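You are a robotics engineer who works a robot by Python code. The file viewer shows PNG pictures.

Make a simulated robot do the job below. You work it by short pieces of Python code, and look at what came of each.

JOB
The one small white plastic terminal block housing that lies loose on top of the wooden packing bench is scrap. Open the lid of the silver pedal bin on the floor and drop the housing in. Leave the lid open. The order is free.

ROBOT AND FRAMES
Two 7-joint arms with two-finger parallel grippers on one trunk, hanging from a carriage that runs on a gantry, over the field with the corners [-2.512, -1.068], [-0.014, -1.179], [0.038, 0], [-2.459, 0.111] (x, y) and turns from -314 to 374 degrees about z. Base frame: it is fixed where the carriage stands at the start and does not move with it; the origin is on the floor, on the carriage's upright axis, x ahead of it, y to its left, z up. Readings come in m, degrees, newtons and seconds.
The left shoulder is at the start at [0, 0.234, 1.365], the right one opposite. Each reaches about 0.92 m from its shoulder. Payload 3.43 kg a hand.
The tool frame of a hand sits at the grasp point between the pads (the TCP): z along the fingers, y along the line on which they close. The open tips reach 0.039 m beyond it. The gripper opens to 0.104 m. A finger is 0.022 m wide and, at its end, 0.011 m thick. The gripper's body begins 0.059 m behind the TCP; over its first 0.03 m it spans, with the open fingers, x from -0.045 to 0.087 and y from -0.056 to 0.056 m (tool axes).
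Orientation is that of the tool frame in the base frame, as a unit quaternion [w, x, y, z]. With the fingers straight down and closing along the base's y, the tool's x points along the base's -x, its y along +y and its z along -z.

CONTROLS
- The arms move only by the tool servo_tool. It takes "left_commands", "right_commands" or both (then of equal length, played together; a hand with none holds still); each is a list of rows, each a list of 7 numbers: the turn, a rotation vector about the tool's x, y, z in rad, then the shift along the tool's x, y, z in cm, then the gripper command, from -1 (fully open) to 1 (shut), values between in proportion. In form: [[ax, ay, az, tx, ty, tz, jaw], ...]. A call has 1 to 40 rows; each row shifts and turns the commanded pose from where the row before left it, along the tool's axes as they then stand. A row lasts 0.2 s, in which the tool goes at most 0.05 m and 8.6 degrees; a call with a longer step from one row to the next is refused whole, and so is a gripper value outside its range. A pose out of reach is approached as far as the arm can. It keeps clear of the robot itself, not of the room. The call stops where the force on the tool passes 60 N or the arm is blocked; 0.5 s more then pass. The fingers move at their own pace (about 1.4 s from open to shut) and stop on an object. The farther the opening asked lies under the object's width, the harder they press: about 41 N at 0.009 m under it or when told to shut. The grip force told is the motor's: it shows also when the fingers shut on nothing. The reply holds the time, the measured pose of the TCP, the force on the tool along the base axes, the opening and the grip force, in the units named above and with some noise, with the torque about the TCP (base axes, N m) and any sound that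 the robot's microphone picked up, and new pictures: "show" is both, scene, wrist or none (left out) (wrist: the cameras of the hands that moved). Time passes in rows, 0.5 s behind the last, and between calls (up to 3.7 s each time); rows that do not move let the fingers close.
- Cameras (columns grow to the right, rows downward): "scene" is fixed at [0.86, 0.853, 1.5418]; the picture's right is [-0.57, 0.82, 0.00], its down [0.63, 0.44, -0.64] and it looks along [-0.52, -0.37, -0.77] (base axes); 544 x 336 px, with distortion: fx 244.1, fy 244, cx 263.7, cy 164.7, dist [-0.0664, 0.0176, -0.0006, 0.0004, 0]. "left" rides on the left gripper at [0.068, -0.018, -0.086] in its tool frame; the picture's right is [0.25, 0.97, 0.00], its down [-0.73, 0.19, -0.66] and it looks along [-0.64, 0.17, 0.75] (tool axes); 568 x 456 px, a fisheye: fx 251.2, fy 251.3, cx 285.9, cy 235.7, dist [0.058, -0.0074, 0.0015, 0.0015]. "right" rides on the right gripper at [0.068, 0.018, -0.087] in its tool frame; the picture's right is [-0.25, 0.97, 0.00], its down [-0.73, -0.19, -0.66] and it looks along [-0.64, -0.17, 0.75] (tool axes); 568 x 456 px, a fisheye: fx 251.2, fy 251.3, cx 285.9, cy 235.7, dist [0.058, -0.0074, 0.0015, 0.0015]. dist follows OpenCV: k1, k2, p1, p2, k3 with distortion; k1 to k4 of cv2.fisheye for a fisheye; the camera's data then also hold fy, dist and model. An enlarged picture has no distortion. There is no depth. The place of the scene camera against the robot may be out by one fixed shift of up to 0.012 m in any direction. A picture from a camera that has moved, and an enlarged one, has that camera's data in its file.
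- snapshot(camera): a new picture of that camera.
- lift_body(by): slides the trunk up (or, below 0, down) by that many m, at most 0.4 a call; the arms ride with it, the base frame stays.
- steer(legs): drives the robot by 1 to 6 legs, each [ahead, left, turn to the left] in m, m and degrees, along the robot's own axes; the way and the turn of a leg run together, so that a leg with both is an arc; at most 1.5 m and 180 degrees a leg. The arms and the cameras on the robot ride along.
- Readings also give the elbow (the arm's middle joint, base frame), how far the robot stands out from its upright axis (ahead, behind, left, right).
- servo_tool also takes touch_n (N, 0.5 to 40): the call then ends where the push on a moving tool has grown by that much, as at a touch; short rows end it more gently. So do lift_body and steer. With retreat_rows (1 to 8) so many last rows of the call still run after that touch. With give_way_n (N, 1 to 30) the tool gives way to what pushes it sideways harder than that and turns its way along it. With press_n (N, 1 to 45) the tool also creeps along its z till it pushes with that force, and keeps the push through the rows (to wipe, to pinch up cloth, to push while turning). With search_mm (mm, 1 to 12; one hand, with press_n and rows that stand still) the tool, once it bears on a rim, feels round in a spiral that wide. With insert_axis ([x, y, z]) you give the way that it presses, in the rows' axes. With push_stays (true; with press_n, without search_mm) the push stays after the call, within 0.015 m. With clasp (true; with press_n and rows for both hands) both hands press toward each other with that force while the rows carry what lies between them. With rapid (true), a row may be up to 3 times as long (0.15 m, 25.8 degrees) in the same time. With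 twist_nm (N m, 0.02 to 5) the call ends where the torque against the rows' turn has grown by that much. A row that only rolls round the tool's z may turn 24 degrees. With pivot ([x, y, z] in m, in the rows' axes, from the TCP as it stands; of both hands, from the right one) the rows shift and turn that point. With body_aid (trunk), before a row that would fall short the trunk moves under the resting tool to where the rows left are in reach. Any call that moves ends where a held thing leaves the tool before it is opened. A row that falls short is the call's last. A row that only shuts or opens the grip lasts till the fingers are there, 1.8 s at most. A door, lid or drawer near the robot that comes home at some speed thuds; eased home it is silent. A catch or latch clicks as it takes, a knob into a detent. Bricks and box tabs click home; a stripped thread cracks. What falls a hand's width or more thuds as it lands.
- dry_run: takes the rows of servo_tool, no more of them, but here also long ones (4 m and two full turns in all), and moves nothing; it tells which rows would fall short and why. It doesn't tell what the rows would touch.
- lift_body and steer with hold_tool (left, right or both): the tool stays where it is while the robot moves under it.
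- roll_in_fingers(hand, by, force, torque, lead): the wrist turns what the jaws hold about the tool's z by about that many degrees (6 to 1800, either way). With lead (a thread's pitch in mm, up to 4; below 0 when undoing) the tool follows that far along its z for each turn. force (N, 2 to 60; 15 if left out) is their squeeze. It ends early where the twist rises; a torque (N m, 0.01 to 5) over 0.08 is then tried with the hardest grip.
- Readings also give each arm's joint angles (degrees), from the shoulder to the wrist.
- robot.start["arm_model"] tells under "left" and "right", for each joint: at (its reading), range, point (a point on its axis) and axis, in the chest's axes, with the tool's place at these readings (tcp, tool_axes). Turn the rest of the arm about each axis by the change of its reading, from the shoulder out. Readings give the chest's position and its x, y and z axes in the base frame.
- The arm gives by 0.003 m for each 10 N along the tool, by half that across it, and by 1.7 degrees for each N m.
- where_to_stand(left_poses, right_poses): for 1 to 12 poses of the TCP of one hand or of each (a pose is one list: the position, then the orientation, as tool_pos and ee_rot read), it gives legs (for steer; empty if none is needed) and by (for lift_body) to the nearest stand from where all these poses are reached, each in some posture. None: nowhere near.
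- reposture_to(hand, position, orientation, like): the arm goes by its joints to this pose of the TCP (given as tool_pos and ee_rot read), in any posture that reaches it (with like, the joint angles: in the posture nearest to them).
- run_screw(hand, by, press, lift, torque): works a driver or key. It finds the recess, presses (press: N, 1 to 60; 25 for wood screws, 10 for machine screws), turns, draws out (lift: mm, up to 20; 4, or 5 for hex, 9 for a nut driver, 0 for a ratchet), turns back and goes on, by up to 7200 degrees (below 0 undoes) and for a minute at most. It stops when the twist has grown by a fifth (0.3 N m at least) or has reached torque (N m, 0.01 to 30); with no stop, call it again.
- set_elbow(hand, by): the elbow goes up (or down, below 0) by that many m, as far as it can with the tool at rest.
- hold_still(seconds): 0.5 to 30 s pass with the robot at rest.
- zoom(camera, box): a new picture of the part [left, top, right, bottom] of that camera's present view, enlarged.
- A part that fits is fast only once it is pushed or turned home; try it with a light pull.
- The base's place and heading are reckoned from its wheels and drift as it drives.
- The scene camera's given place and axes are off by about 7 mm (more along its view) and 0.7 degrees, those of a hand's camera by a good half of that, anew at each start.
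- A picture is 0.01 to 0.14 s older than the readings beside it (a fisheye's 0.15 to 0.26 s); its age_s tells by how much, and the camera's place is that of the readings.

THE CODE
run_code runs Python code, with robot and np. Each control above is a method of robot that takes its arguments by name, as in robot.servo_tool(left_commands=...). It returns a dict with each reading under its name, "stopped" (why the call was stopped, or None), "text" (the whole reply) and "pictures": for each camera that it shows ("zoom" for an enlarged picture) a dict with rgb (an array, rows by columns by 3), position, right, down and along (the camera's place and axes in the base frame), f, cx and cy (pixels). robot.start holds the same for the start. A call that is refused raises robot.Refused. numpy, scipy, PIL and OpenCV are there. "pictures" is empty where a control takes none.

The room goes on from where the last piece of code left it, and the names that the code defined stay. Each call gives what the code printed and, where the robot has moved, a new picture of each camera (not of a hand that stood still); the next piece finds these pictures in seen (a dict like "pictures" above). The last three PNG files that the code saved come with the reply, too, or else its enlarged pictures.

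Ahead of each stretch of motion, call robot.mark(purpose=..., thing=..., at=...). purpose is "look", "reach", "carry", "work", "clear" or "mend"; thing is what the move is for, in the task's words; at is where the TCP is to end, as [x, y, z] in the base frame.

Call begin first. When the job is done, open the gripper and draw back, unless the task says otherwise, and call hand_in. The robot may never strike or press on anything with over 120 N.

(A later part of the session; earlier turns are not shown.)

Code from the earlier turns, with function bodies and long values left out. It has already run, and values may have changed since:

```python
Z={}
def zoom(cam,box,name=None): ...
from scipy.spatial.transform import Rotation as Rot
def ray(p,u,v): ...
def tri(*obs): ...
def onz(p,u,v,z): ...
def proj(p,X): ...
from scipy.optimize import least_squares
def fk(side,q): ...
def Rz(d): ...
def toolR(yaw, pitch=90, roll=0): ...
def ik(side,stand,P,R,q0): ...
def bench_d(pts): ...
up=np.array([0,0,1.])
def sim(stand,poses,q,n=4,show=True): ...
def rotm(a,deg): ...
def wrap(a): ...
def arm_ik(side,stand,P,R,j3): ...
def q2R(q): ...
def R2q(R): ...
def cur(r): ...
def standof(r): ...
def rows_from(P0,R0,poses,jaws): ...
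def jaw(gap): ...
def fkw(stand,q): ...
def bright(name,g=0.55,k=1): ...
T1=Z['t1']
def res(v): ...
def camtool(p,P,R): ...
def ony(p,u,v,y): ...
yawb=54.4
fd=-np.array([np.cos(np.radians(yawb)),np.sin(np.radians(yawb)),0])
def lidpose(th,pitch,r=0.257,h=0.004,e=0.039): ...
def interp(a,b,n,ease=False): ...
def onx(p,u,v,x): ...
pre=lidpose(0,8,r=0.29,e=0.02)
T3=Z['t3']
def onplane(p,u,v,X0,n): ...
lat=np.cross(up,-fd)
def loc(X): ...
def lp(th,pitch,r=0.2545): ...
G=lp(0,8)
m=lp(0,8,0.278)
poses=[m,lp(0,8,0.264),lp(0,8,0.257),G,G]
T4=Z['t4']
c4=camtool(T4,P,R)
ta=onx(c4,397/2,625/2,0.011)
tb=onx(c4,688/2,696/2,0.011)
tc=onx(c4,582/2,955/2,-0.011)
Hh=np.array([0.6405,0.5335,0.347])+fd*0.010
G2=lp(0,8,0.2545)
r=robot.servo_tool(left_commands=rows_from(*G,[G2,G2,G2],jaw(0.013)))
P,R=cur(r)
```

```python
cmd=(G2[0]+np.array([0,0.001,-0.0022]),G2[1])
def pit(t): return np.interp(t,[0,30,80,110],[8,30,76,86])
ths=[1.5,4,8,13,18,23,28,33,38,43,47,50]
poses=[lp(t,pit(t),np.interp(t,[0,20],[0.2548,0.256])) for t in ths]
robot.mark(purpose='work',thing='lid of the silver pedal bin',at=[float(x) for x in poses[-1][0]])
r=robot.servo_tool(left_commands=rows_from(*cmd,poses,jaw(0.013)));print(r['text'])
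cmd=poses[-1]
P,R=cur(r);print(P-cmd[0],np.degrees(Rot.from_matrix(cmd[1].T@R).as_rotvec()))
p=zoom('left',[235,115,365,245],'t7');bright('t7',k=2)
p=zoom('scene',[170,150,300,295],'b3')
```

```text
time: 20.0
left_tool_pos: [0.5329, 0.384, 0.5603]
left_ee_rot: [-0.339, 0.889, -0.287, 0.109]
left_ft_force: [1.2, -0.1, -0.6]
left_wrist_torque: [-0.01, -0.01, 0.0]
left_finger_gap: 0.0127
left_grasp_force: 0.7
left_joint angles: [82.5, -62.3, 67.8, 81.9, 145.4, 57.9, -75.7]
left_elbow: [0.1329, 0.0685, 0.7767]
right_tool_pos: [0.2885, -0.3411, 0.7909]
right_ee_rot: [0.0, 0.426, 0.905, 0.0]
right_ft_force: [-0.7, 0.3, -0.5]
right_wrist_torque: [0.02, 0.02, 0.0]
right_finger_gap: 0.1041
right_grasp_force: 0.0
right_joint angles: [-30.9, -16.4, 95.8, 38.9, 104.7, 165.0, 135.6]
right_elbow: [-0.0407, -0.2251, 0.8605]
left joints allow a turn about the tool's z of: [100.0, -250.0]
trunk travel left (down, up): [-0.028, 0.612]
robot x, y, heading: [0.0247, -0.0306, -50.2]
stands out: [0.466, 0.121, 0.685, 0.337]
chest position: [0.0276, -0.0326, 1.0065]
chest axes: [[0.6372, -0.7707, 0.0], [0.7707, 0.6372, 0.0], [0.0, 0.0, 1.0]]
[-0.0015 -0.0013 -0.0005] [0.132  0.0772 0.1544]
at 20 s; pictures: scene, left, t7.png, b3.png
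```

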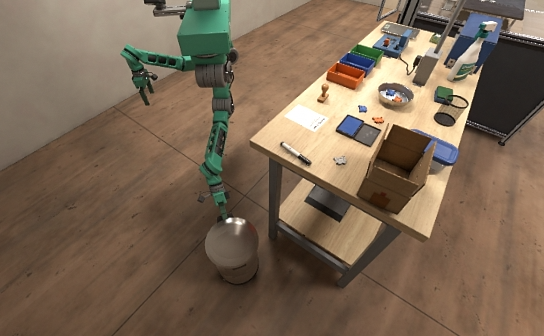

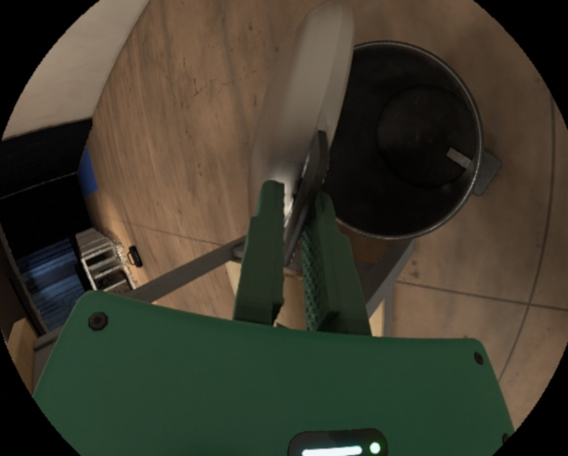

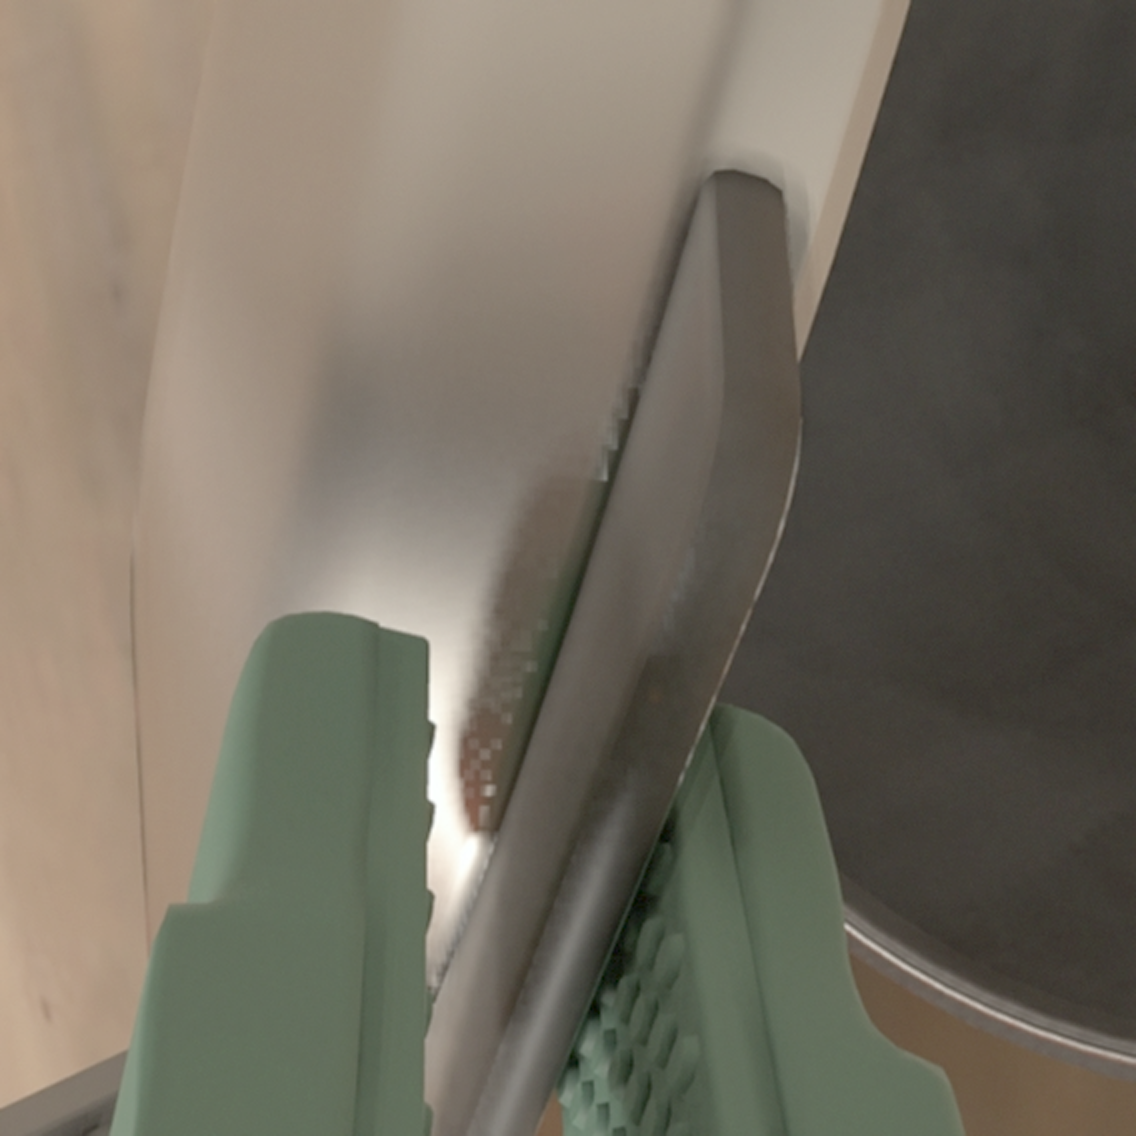

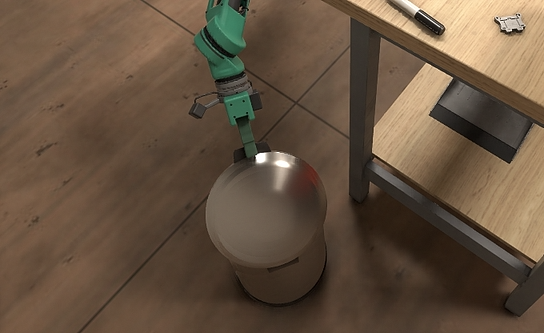

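```python
c7=camtool(Z['t7'],P,R)
c6=dict(c7);c6.update({k:Z['t6'][k] for k in('f','cx','cy')})
print(onx(c6,565/2,145/2,0.0385),onx(c7,708/2,178/2,0.0385))
ths=[53,57,62,67,72,76,79]
poses=[lp(t,pit(t),0.256) for t in ths]
robot.mark(purpose='work',thing='lid of the silver pedal bin',at=[float(x) for x in poses[-1][0]])
r=robot.servo_tool(left_commands=rows_from(*cmd,poses,jaw(0.013)));print(r['text'])
cmd=poses[-1]
P,R=cur(r);print(P-cmd[0],np.degrees(Rot.from_matrix(cmd[1].T@R).as_rotvec()))
p=zoom('left',[235,115,365,245],'t8');bright('t8',k=2)
p=zoom('scene',[170,110,320,295],'b4')
```

```text
[ 0.0385 -0.0015  0.0298] [0.0385 0.007  0.0311]
time: 22.0
left_tool_pos: [0.6043, 0.4853, 0.6168]
left_ee_rot: [-0.123, 0.944, -0.304, 0.04]
left_ft_force: [-0.3, 0.9, -1.0]
left_wrist_torque: [-0.01, 0.0, -0.01]
left_finger_gap: 0.0127
left_grasp_force: 0.0
left_joint angles: [92.1, -16.9, 74.5, 42.3, 144.5, 103.3, -109.7]
left_elbow: [0.2891, 0.1911, 0.795]
right_tool_pos: [0.2886, -0.3408, 0.7906]
right_ee_rot: [0.0, 0.426, 0.905, 0.0]
right_ft_force: [0.5, 0.1, 1.0]
right_wrist_torque: [-0.03, -0.01, -0.02]
right_finger_gap: 0.1041
right_grasp_force: 0.1
right_joint angles: [-30.9, -16.4, 96.2, 38.5, 104.8, 165.0, 135.6]
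right_elbow: [-0.0407, -0.2251, 0.8605]
left joints allow a turn about the tool's z of: [60.0, -290.0]
trunk travel left (down, up): [-0.028, 0.612]
robot x, y, heading: [0.0247, -0.0306, -50.2]
stands out: [0.466, 0.121, 0.82, 0.337]
chest position: [0.0272, -0.0333, 1.0065]
chest axes: [[0.6372, -0.7707, -0.0001], [0.7707, 0.6372, 0.0001], [-0.0001, -0.0001, 1.0]]
[-0.0026 -0.0013 -0.0005] [-0.0592  0.068   0.0917]
at 22 s; pictures: scene, left, t8.png, b4.png
```

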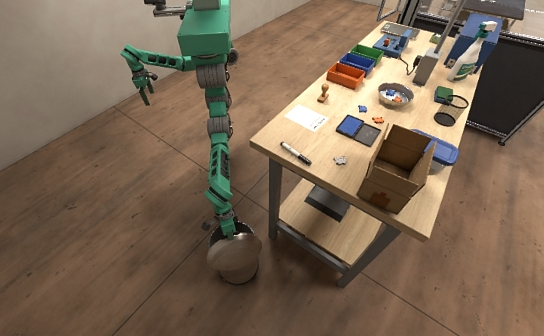

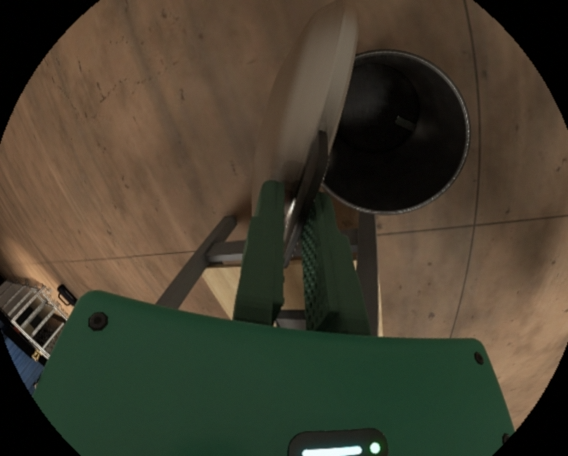

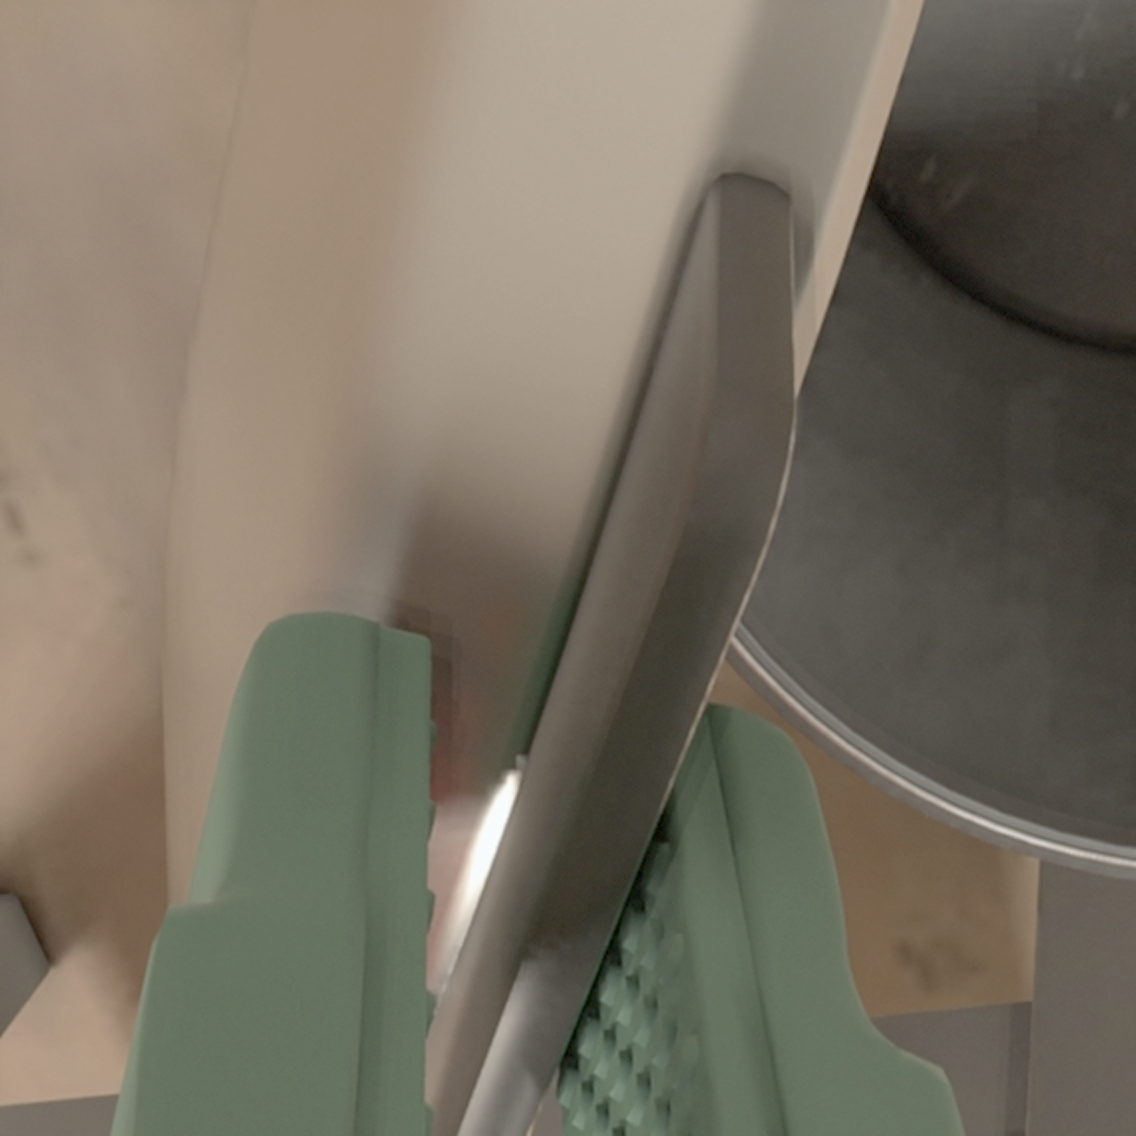

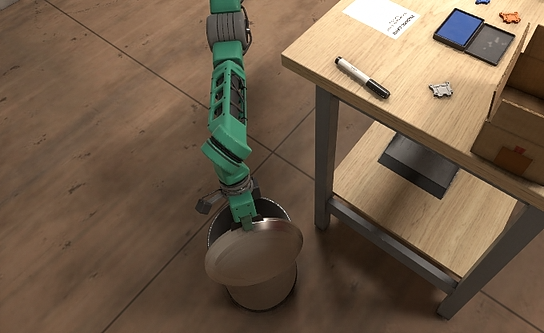

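```python
ths=list(np.arange(80.5,107,1.5))
poses=[lp(t,pit(t),0.256) for t in ths]
rows=rows_from(*cmd,poses,jaw(0.013))
print(robot.dry_run(left_commands=rows)['text'])
robot.mark(purpose='work',thing='lid of the silver pedal bin',at=[float(x) for x in lp(100,pit(100),0.256)[0]])
r=robot.servo_tool(left_commands=rows,touch_n=2.0);print(r['text'])
P,R=cur(r);tip=P+R[:,2]*0.0185
def ang(tip): return np.degrees(np.arctan2(tip[2]-Hh[2],(tip-Hh)@fd))-1.34,np.hypot(tip[2]-Hh[2],(tip-Hh)@fd)
print(ang(tip))
p=zoom('left',[235,115,365,245],'t9');bright('t9',k=2)
p=zoom('scene',[190,200,280,295],'b5')
```

```text
every row is in reach
time: 24.3
left_tool_pos: [0.6236, 0.5141, 0.622]
left_ee_rot: [-0.098, 0.947, -0.304, 0.033]
left_ft_force: [0.3, 0.4, 0.4]
left_wrist_torque: [-0.01, 0.01, -0.01]
left_finger_gap: 0.0127
left_grasp_force: 0.0
left_joint angles: [93.3, -3.0, 68.7, 32.9, 144.4, 105.4, -111.9]
left_elbow: [0.3177, 0.2267, 0.8162]
right_tool_pos: [0.2886, -0.341, 0.7908]
right_ee_rot: [0.0, 0.426, 0.905, 0.0]
right_ft_force: [0.3, 0.4, -0.1]
right_wrist_torque: [0.0, 0.0, 0.01]
right_finger_gap: 0.1041
right_grasp_force: 0.0
right_joint angles: [-30.9, -16.3, 96.3, 38.4, 104.7, 165.0, 135.6]
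right_elbow: [-0.0407, -0.2251, 0.8605]
left joints allow a turn about the tool's z of: [60.0, -290.0]
trunk travel left (down, up): [-0.019, 0.621]
robot x, y, heading: [0.0246, -0.0307, -50.2]
stands out: [0.466, 0.121, 0.857, 0.337]
chest position: [0.0272, -0.0334, 1.0065]
chest axes: [[0.6372, -0.7707, 0.0], [0.7707, 0.6372, 0.0001], [-0.0001, 0.0, 1.0]]
stopped in row 7 (left hand): the force on the tool changed by as much as was asked; the commanded pose now lies on the row's line, as far along as the tool got
(np.float64(86.02858566173445), np.float64(0.25716684357500313))
at 24 s; pictures: scene, left, t9.png, b5.png
```

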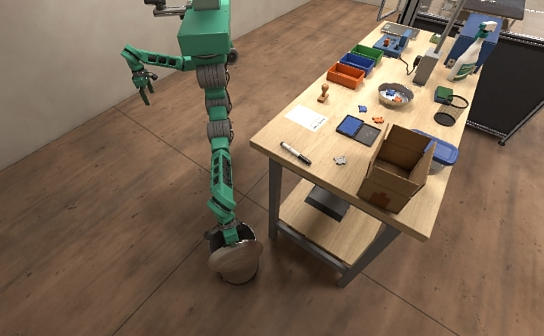

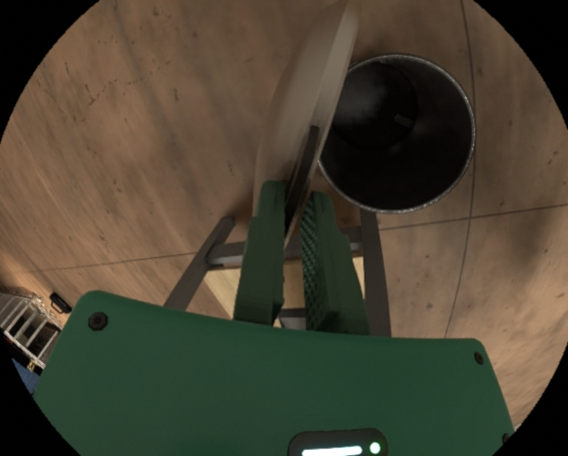

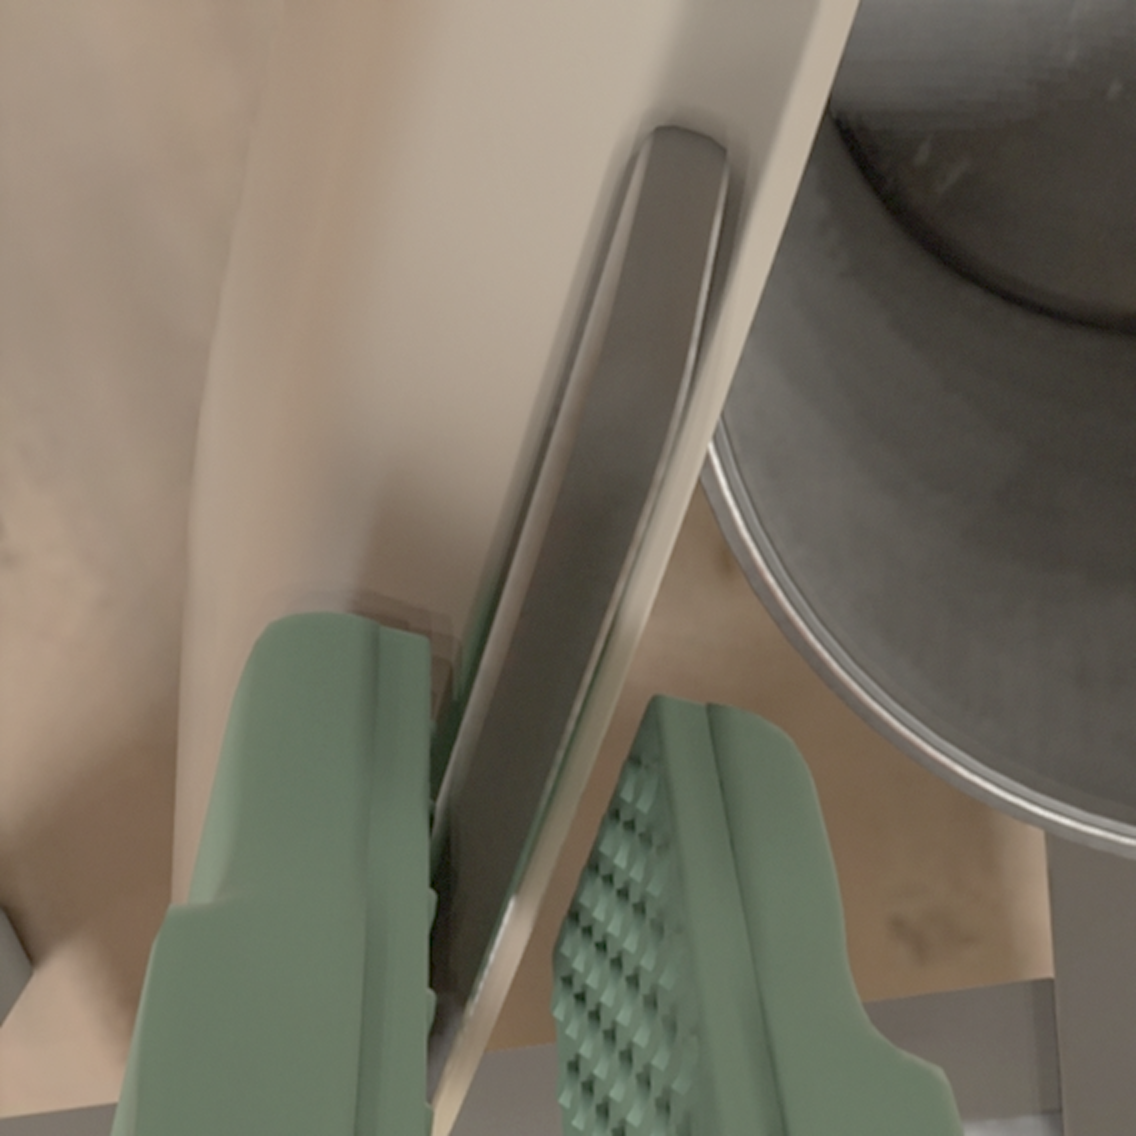

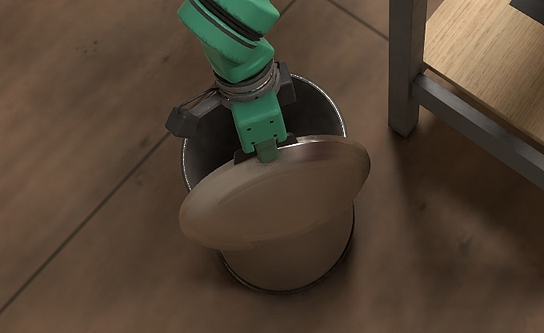

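```python
th0=ang(tip)[0]
cmd=(P.copy(),R.copy())
ths=list(np.arange(th0+1.5,108,1.5))
poses=[lp(t,pit(t),0.2565) for t in ths]
rows=rows_from(*cmd,poses,jaw(0.013))
robot.mark(purpose='work',thing='lid of the silver pedal bin',at=[float(x) for x in lp(100,pit(100),0.256)[0]])
r=robot.servo_tool(left_commands=rows,touch_n=2.5);print(r['text'])
P,R=cur(r);tip=P+R[:,2]*0.0185
print(ang(tip))
p=zoom('left',[235,115,365,245],'t10');bright('t10',k=2)
p=zoom('scene',[190,200,280,295],'b6')
```

```text
time: 25.4
left_tool_pos: [0.6274, 0.5177, 0.6215]
left_ee_rot: [-0.093, 0.947, -0.305, 0.029]
left_ft_force: [0.9, 0.5, 0.2]
left_wrist_torque: [0.0, 0.02, 0.02]
left_finger_gap: 0.0127
left_grasp_force: 0.1
left_joint angles: [93.2, -0.8, 67.5, 31.5, 144.3, 105.6, -111.9]
left_elbow: [0.3278, 0.2244, 0.8147]
right_tool_pos: [0.2883, -0.3412, 0.7907]
right_ee_rot: [0.0, 0.426, 0.905, 0.0]
right_ft_force: [0.5, 0.2, 0.3]
right_wrist_torque: [-0.03, 0.01, -0.02]
right_finger_gap: 0.1041
right_grasp_force: 0.1
right_joint angles: [-30.9, -16.3, 96.3, 38.4, 104.7, 165.0, 135.6]
right_elbow: [-0.0407, -0.2251, 0.8605]
left joints allow a turn about the tool's z of: [60.0, -290.0]
trunk travel left (down, up): [-0.019, 0.621]
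robot x, y, heading: [0.0246, -0.0307, -50.2]
stands out: [0.466, 0.121, 0.863, 0.337]
chest position: [0.027, -0.0336, 1.0065]
chest axes: [[0.6372, -0.7707, 0.0], [0.7707, 0.6372, -0.0001], [0.0001, 0.0001, 1.0]]
stopped in row 2 (left hand): the force on the tool changed by as much as was asked; the commanded pose now lies on the row's line, as far along as the tool got
(np.float64(87.12166602827513), np.float64(0.25644379308728654))
at 25 s; pictures: scene, left, t10.png, b6.png
```

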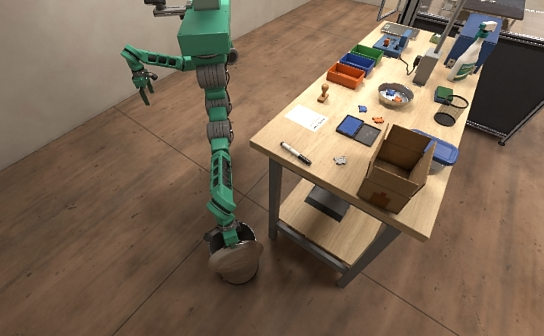

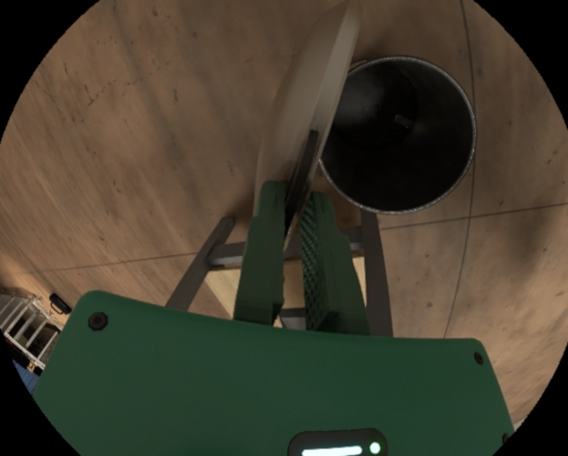

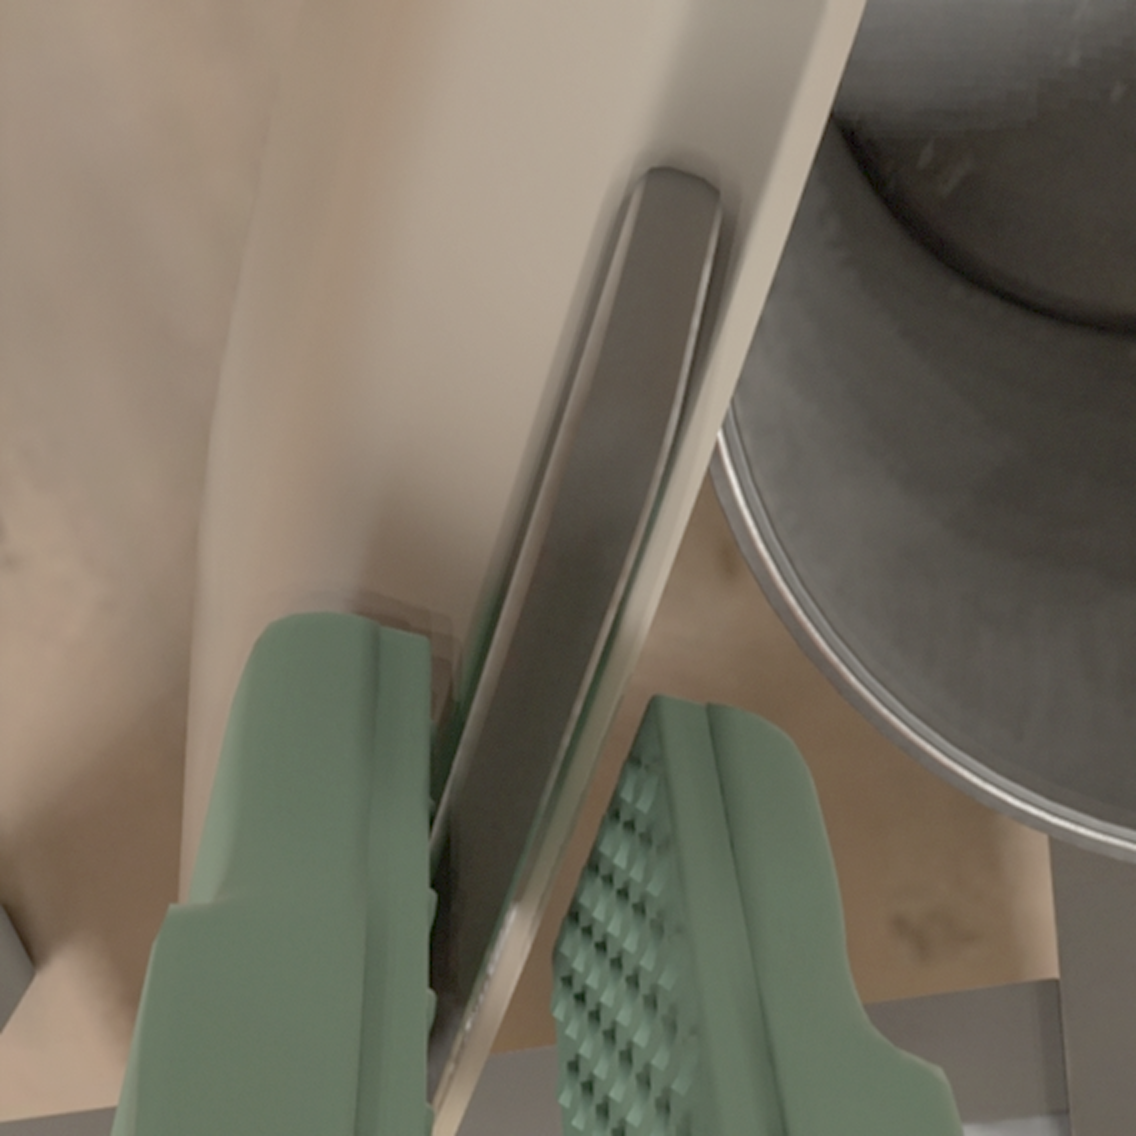

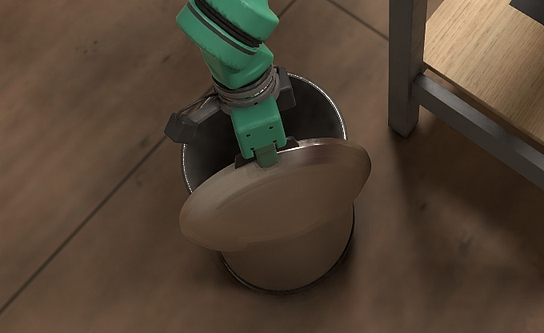

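```python
def etip(g): return 0.0158+0.222*g
cmd=(P.copy(),R.copy())
far0=P+R[:,2]*etip(0.013)-R[:,1]*0.0065
a0=np.degrees(np.arctan2(far0[2]-Hh[2],(far0-Hh)@fd));r0=np.hypot(far0[2]-Hh[2],(far0-Hh)@fd);l0=(far0-Hh)@lat
print(a0,r0,l0,R[:,1])
poses=[];jaws=[]
for s in np.linspace(0,1,14)[1:]:
    a=np.radians(a0+19*s);g=0.013+0.080*s;Rr=toolR(yawb,79+7*s,-90)
    far=Hh+(r0+0.001*min(1,4*s))*(fd*np.cos(a)+up*np.sin(a))+lat*l0
    poses.append((far-Rr[:,2]*etip(g)+Rr[:,1]*g/2,Rr));jaws.append(jaw(g))
    near=poses[-1][0]+Rr[:,2]*etip(g)+Rr[:,1]*g/2
print(poses[0][0],poses[-1][0],ang(near))
rows=rows_from(*cmd,poses,jaws)
print(robot.dry_run(left_commands=rows)['text'])
robot.mark(purpose='work',thing='lid of the silver pedal bin',at=[float(x) for x in poses[-1][0]])
r=robot.servo_tool(left_commands=rows);print(r['text'])
cmd=poses[-1];P,R=cur(r);print(P-cmd[0])
p=zoom('left',[150,60,420,260],'t11');bright('t11',k=2)
p=zoom('scene',[190,200,280,295],'b7')
```

```text
89.8949904129364 0.2574300928228162 0.0014684456893837444 [-0.5727 -0.7965 -0.194 ]
[0.6294 0.5206 0.6226] [0.6537 0.5545 0.6246] (np.float64(86.47414833284117), np.float64(0.23819020866634022))
every row is in reach
time: 28.4
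left_tool_pos: [0.6569, 0.5527, 0.6248]
left_ee_rot: [-0.033, 0.952, -0.305, 0.011]
left_ft_force: [0.4, 0.1, -0.6]
left_wrist_torque: [0.02, -0.04, 0.02]
left_finger_gap: 0.0926
left_grasp_force: 0.1
left_joint angles: [94.4, 24.4, 51.8, 17.0, 144.6, 108.3, -114.3]
left_elbow: [0.3759, 0.2797, 0.8571]
right_tool_pos: [0.2885, -0.3412, 0.7907]
right_ee_rot: [0.0, 0.426, 0.905, 0.0]
right_ft_force: [-0.1, -0.1, -0.8]
right_wrist_torque: [0.0, -0.02, -0.01]
right_finger_gap: 0.1041
right_grasp_force: 0.0
right_joint angles: [-30.9, -16.3, 96.3, 38.4, 104.8, 165.0, 135.6]
right_elbow: [-0.0407, -0.2251, 0.8605]
left joints allow a turn about the tool's z of: [60.0, -290.0]
trunk travel left (down, up): [-0.019, 0.621]
robot x, y, heading: [0.0247, -0.0307, -50.2]
stands out: [0.466, 0.121, 0.921, 0.337]
chest position: [0.0272, -0.0336, 1.0065]
chest axes: [[0.6372, -0.7707, 0.0001], [0.7707, 0.6372, 0.0], [0.0, 0.0001, 1.0]]
[ 0.0032 -0.0018  0.0002]
at 28 s; pictures: scene, left, t11.png, b7.png
```

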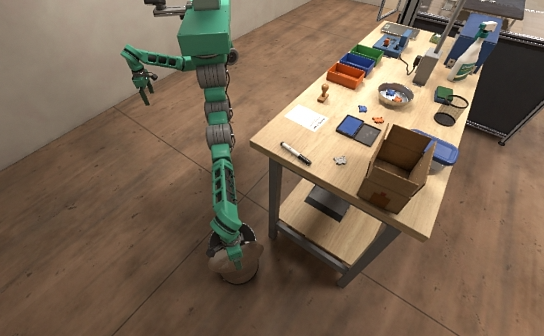

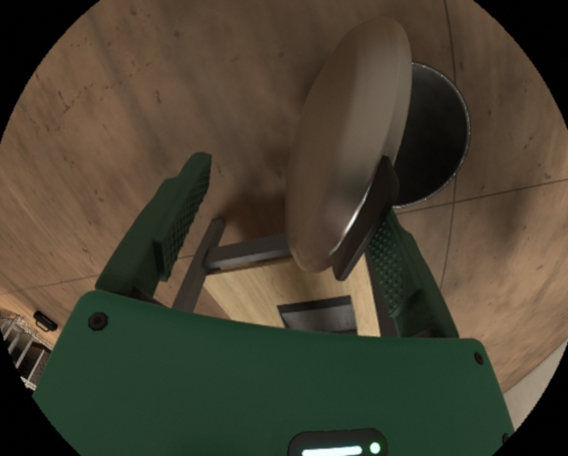

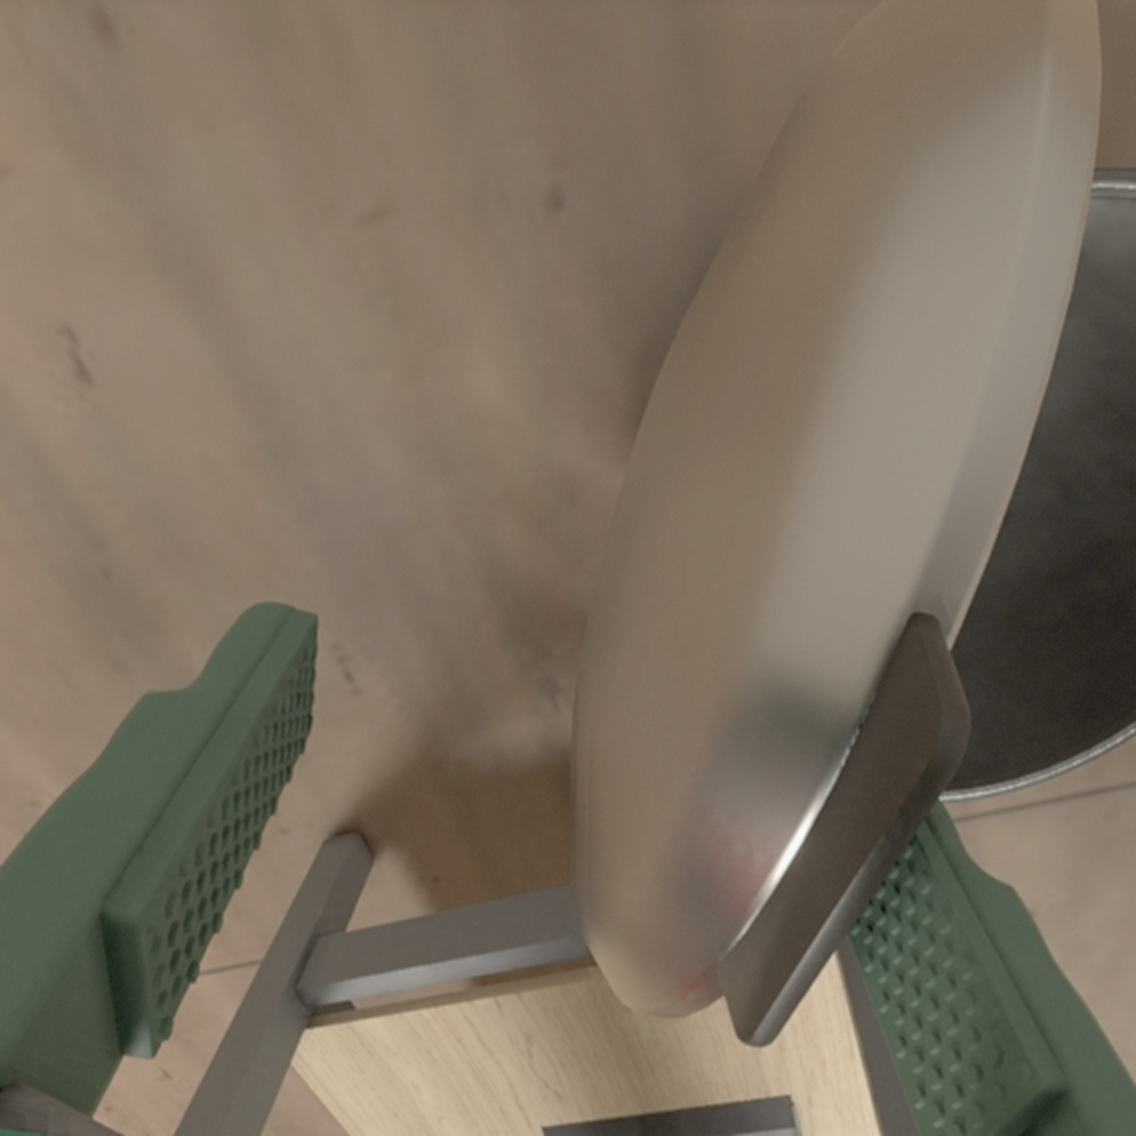

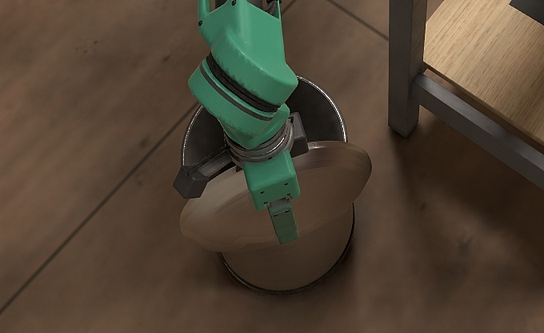

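```python
c11=camtool(Z['t11'],P,R);print(c11['position'])
def sol(c,B,A,dx=0.077):
    def f(v):
        b=v[:3];a=b+np.array([-dx,0,0])
        return np.r_[proj(c,b)-np.array(B),proj(c,a)-np.array(A)]
    s=least_squares(f,[0.038,0.04,0.03],x_scale=0.001);return s.x,s.fun
b,e=sol(c11,(914/2,617/2),(722/2,962/2));print('root top',b,e)
mid_=b-np.array([0.0385,0.0045,0]);print(mid_,ang(P+R@mid_))
print('pad',onx(c11,317/2,616/2,0.011))
p=zoom('left',[320,140,440,300],'t12');bright('t12',k=2)
p=zoom('scene',[200,225,275,290],'b8');bright('b8',k=2)
```

```text
[ 0.0692 -0.0175 -0.0873]
root top [0.0341 0.0446 0.0328] [-0.6397 -0.3486  0.8942  0.4873]
[-0.0044  0.0401  0.0328] (np.float64(88.06105838587024), np.float64(0.24226526704732768))
pad [ 0.011  -0.0423  0.0344]
at 28 s; pictures: t12.png, b8.png
```

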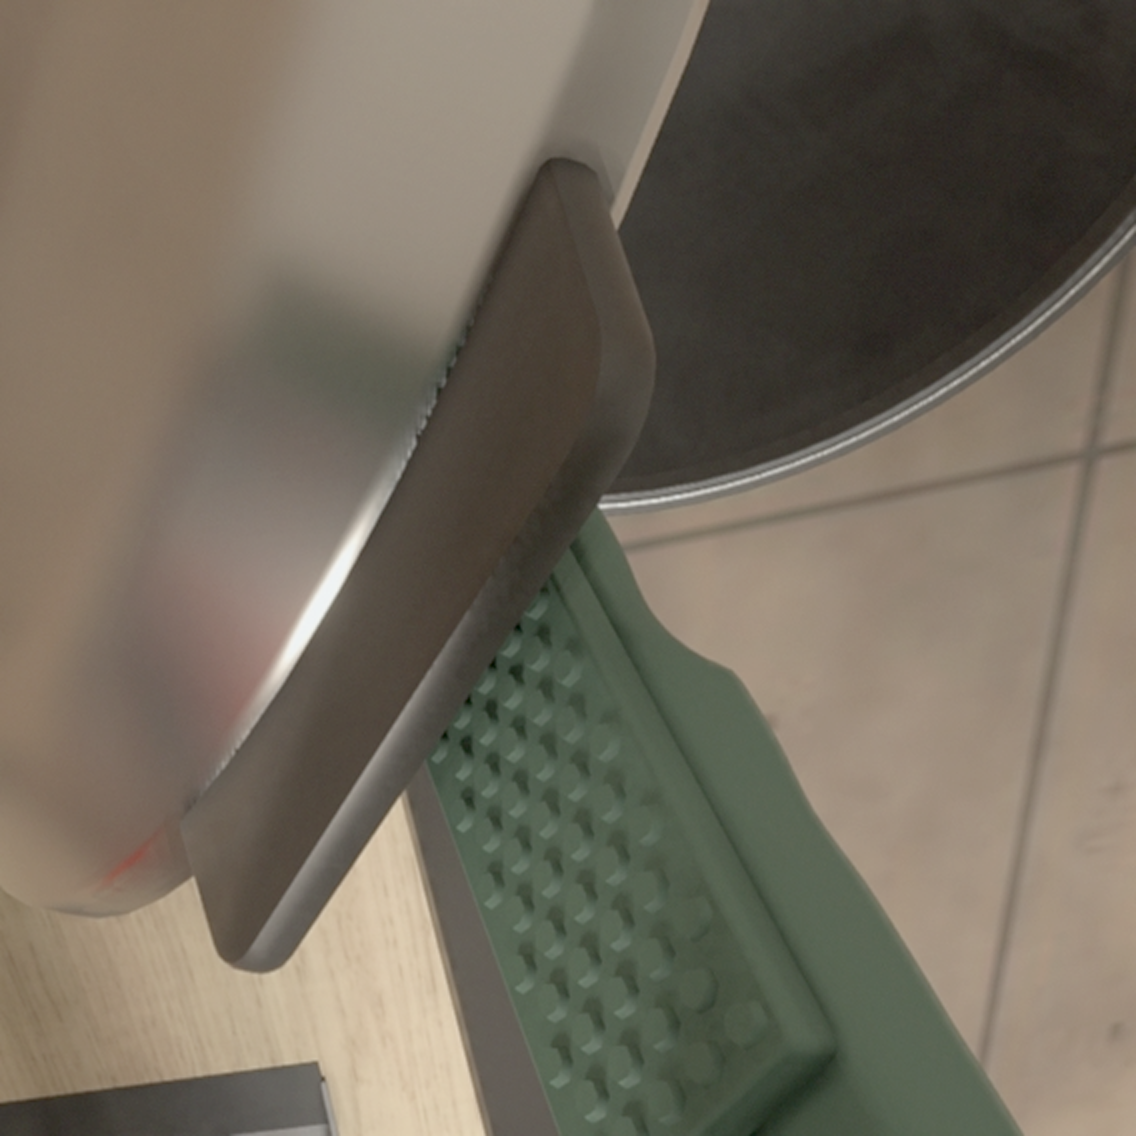

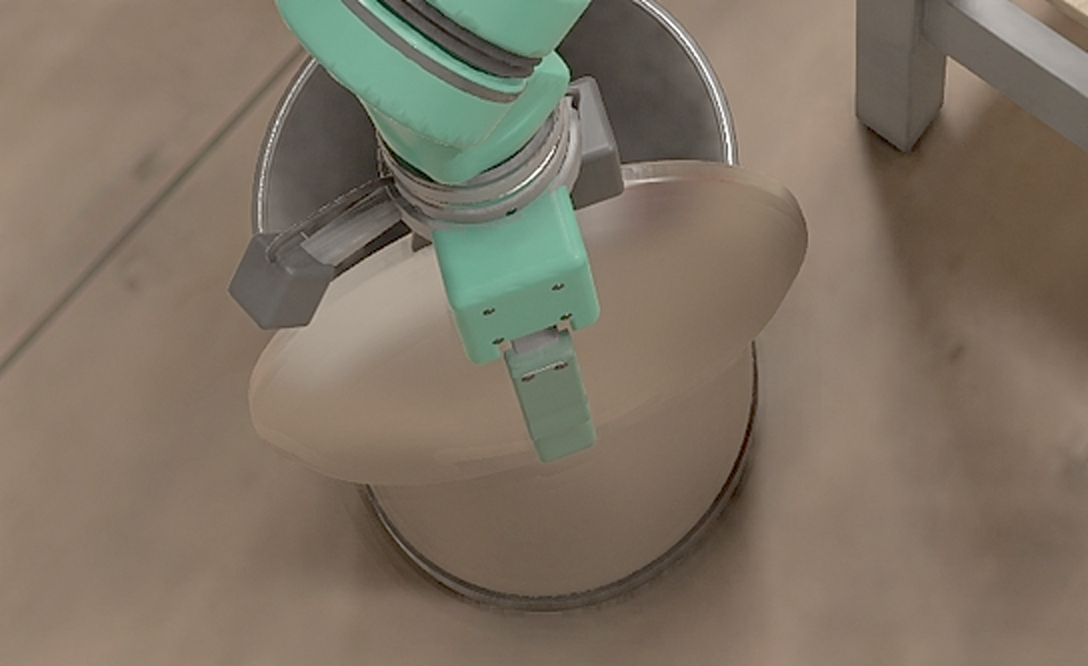

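```python
cmd=(P.copy(),R.copy())
tgt=(P+fd*0.03+up*0.006,R)
poses=interp(cmd,tgt,4,ease=True)
robot.mark(purpose='clear',thing='lid of the silver pedal bin',at=[float(x) for x in tgt[0]])
r=robot.servo_tool(left_commands=rows_from(*cmd,poses,jaw(0.093)));print(r['text'])
cmd=tgt;P,R=cur(r);print(P-cmd[0])
p=zoom('left',[150,60,420,260],'t13');bright('t13',k=2)
p=zoom('scene',[190,200,280,295],'b9')
```

```text
time: 29.7
left_tool_pos: [0.6396, 0.5306, 0.6322]
left_ee_rot: [-0.034, 0.952, -0.305, 0.012]
left_ft_force: [0.2, -0.4, -0.4]
left_wrist_torque: [0.02, -0.02, -0.01]
left_finger_gap: 0.0926
left_grasp_force: 0.1
left_joint angles: [94.0, 13.6, 61.2, 21.3, 142.5, 112.5, -116.0]
left_elbow: [0.3554, 0.2576, 0.8421]
right_tool_pos: [0.2886, -0.3409, 0.7907]
right_ee_rot: [0.0, 0.426, 0.905, 0.0]
right_ft_force: [-0.1, 0.5, -1.0]
right_wrist_torque: [0.02, -0.01, 0.01]
right_finger_gap: 0.1041
right_grasp_force: 0.2
right_joint angles: [-30.9, -16.3, 96.3, 38.4, 104.7, 165.0, 135.6]
right_elbow: [-0.0407, -0.2251, 0.8605]
left joints allow a turn about the tool's z of: [60.0, -290.0]
trunk travel left (down, up): [-0.019, 0.621]
robot x, y, heading: [0.0247, -0.0306, -50.2]
stands out: [0.466, 0.121, 0.894, 0.337]
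chest position: [0.0272, -0.0334, 1.0065]
chest axes: [[0.6372, -0.7707, 0.0], [0.7707, 0.6372, 0.0001], [0.0, -0.0001, 1.0]]
[0.0002 0.0023 0.0014]
at 30 s; pictures: scene, left, t13.png, b9.png
```

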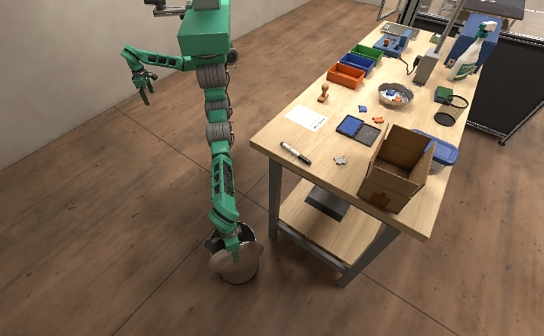

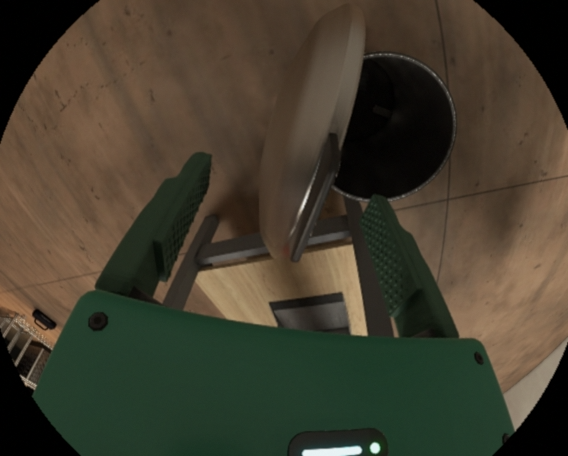

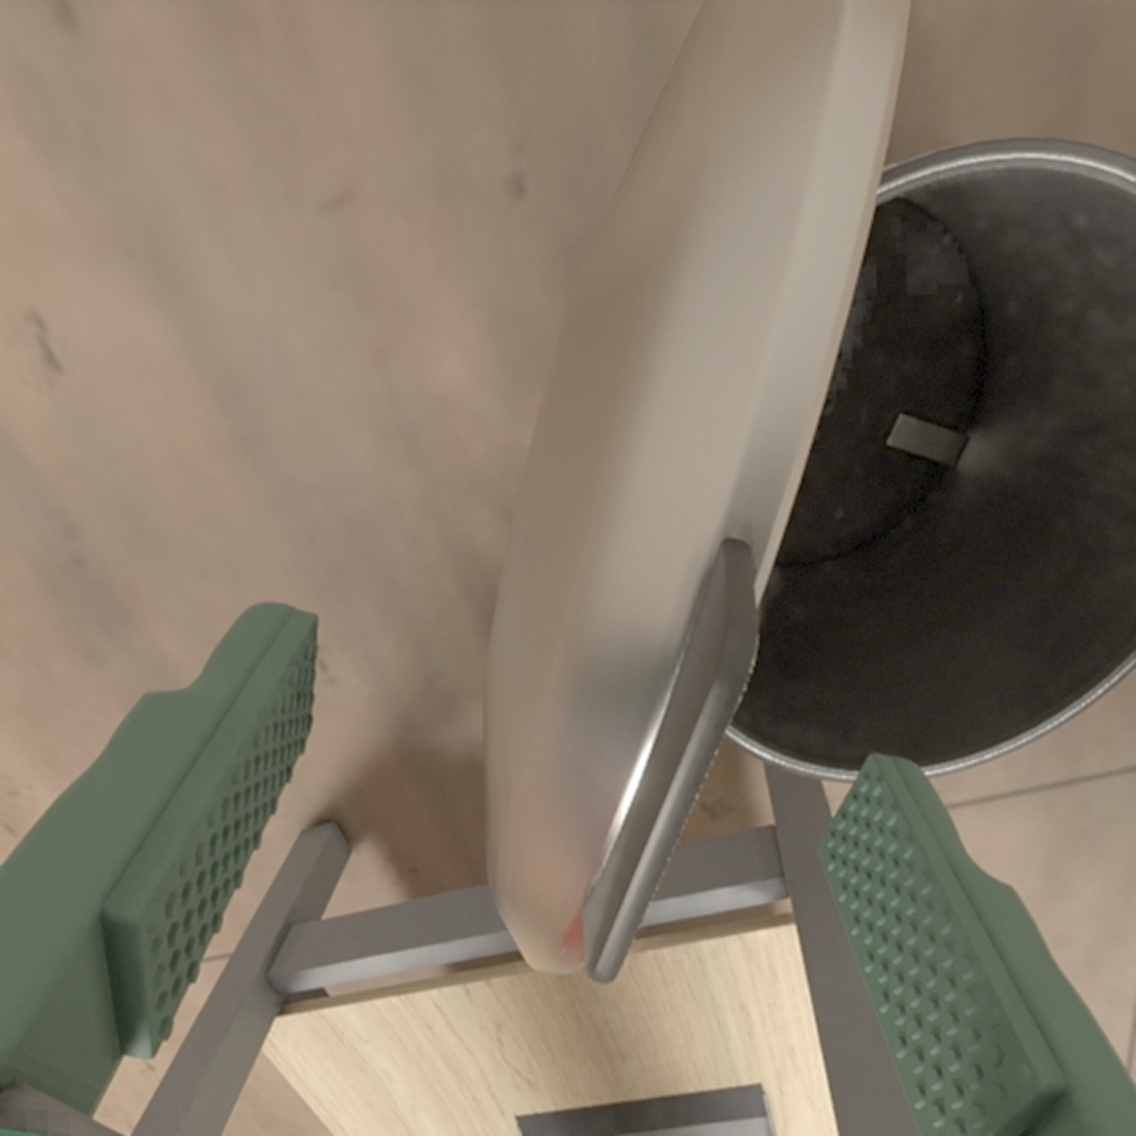

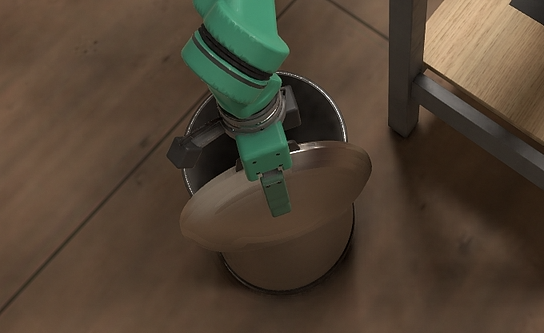

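```python
Pl_open=dict(Z['b9'])
# bin mouth, measured while the camera is over it
T13=Z['t13']
rim=[(880,190),(950,153),(1030,139),(1110,155),(1120,685),(1040,740),(930,777),(820,778),(740,745)]
for z in (0.340,0.345):
    pts=np.array([onz(T13,u/2,v/2,z) for u,v in rim])
    f=least_squares(lambda v:np.hypot(pts[:,0]-v[0],pts[:,1]-v[1])-v[2],[0.56,0.43,0.12]);print(z,f.x)
robot.mark(purpose='clear',thing='lid of the silver pedal bin',at=[float(P[0]),float(P[1]),float(P[2]+0.39)])
r=robot.lift_body(by=0.39);print(r['text'])
P,R=cur(r)
p=zoom('scene',[190,200,280,295],'b10')
p=zoom('scene',[315,110,445,220],'box')
```

```text
0.34 [0.5552 0.4187 0.1241]
0.345 [0.5571 0.4198 0.1225]
time: 34.7
left_tool_pos: [0.6381, 0.5303, 1.0217]
left_ee_rot: [-0.034, 0.952, -0.305, 0.012]
left_ft_force: [0.4, -0.1, 1.0]
left_wrist_torque: [-0.01, -0.02, -0.01]
left_finger_gap: 0.0926
left_grasp_force: 0.1
left_joint angles: [94.0, 13.5, 61.8, 20.7, 142.6, 112.3, -115.9]
left_elbow: [0.3551, 0.2583, 1.2322]
right_tool_pos: [0.2879, -0.3422, 1.1805]
right_ee_rot: [0.001, 0.426, 0.905, 0.0]
right_ft_force: [-0.8, 0.1, 0.1]
right_wrist_torque: [-0.02, -0.01, 0.0]
right_finger_gap: 0.1041
right_grasp_force: 0.0
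right_joint angles: [-30.8, -16.4, 96.1, 38.6, 104.8, 165.0, 135.6]
right_elbow: [-0.0408, -0.2259, 1.2495]
trunk travel left (down, up): [-0.409, 0.231]
robot x, y, heading: [0.0247, -0.0307, -50.2]
stands out: [0.466, 0.121, 0.893, 0.337]
chest position: [0.027, -0.0339, 1.395]
chest axes: [[0.6372, -0.7707, 0.0], [0.7707, 0.6372, 0.0], [0.0, 0.0, 1.0]]
at 35 s; pictures: scene, right, left, b10.png, box.png
```

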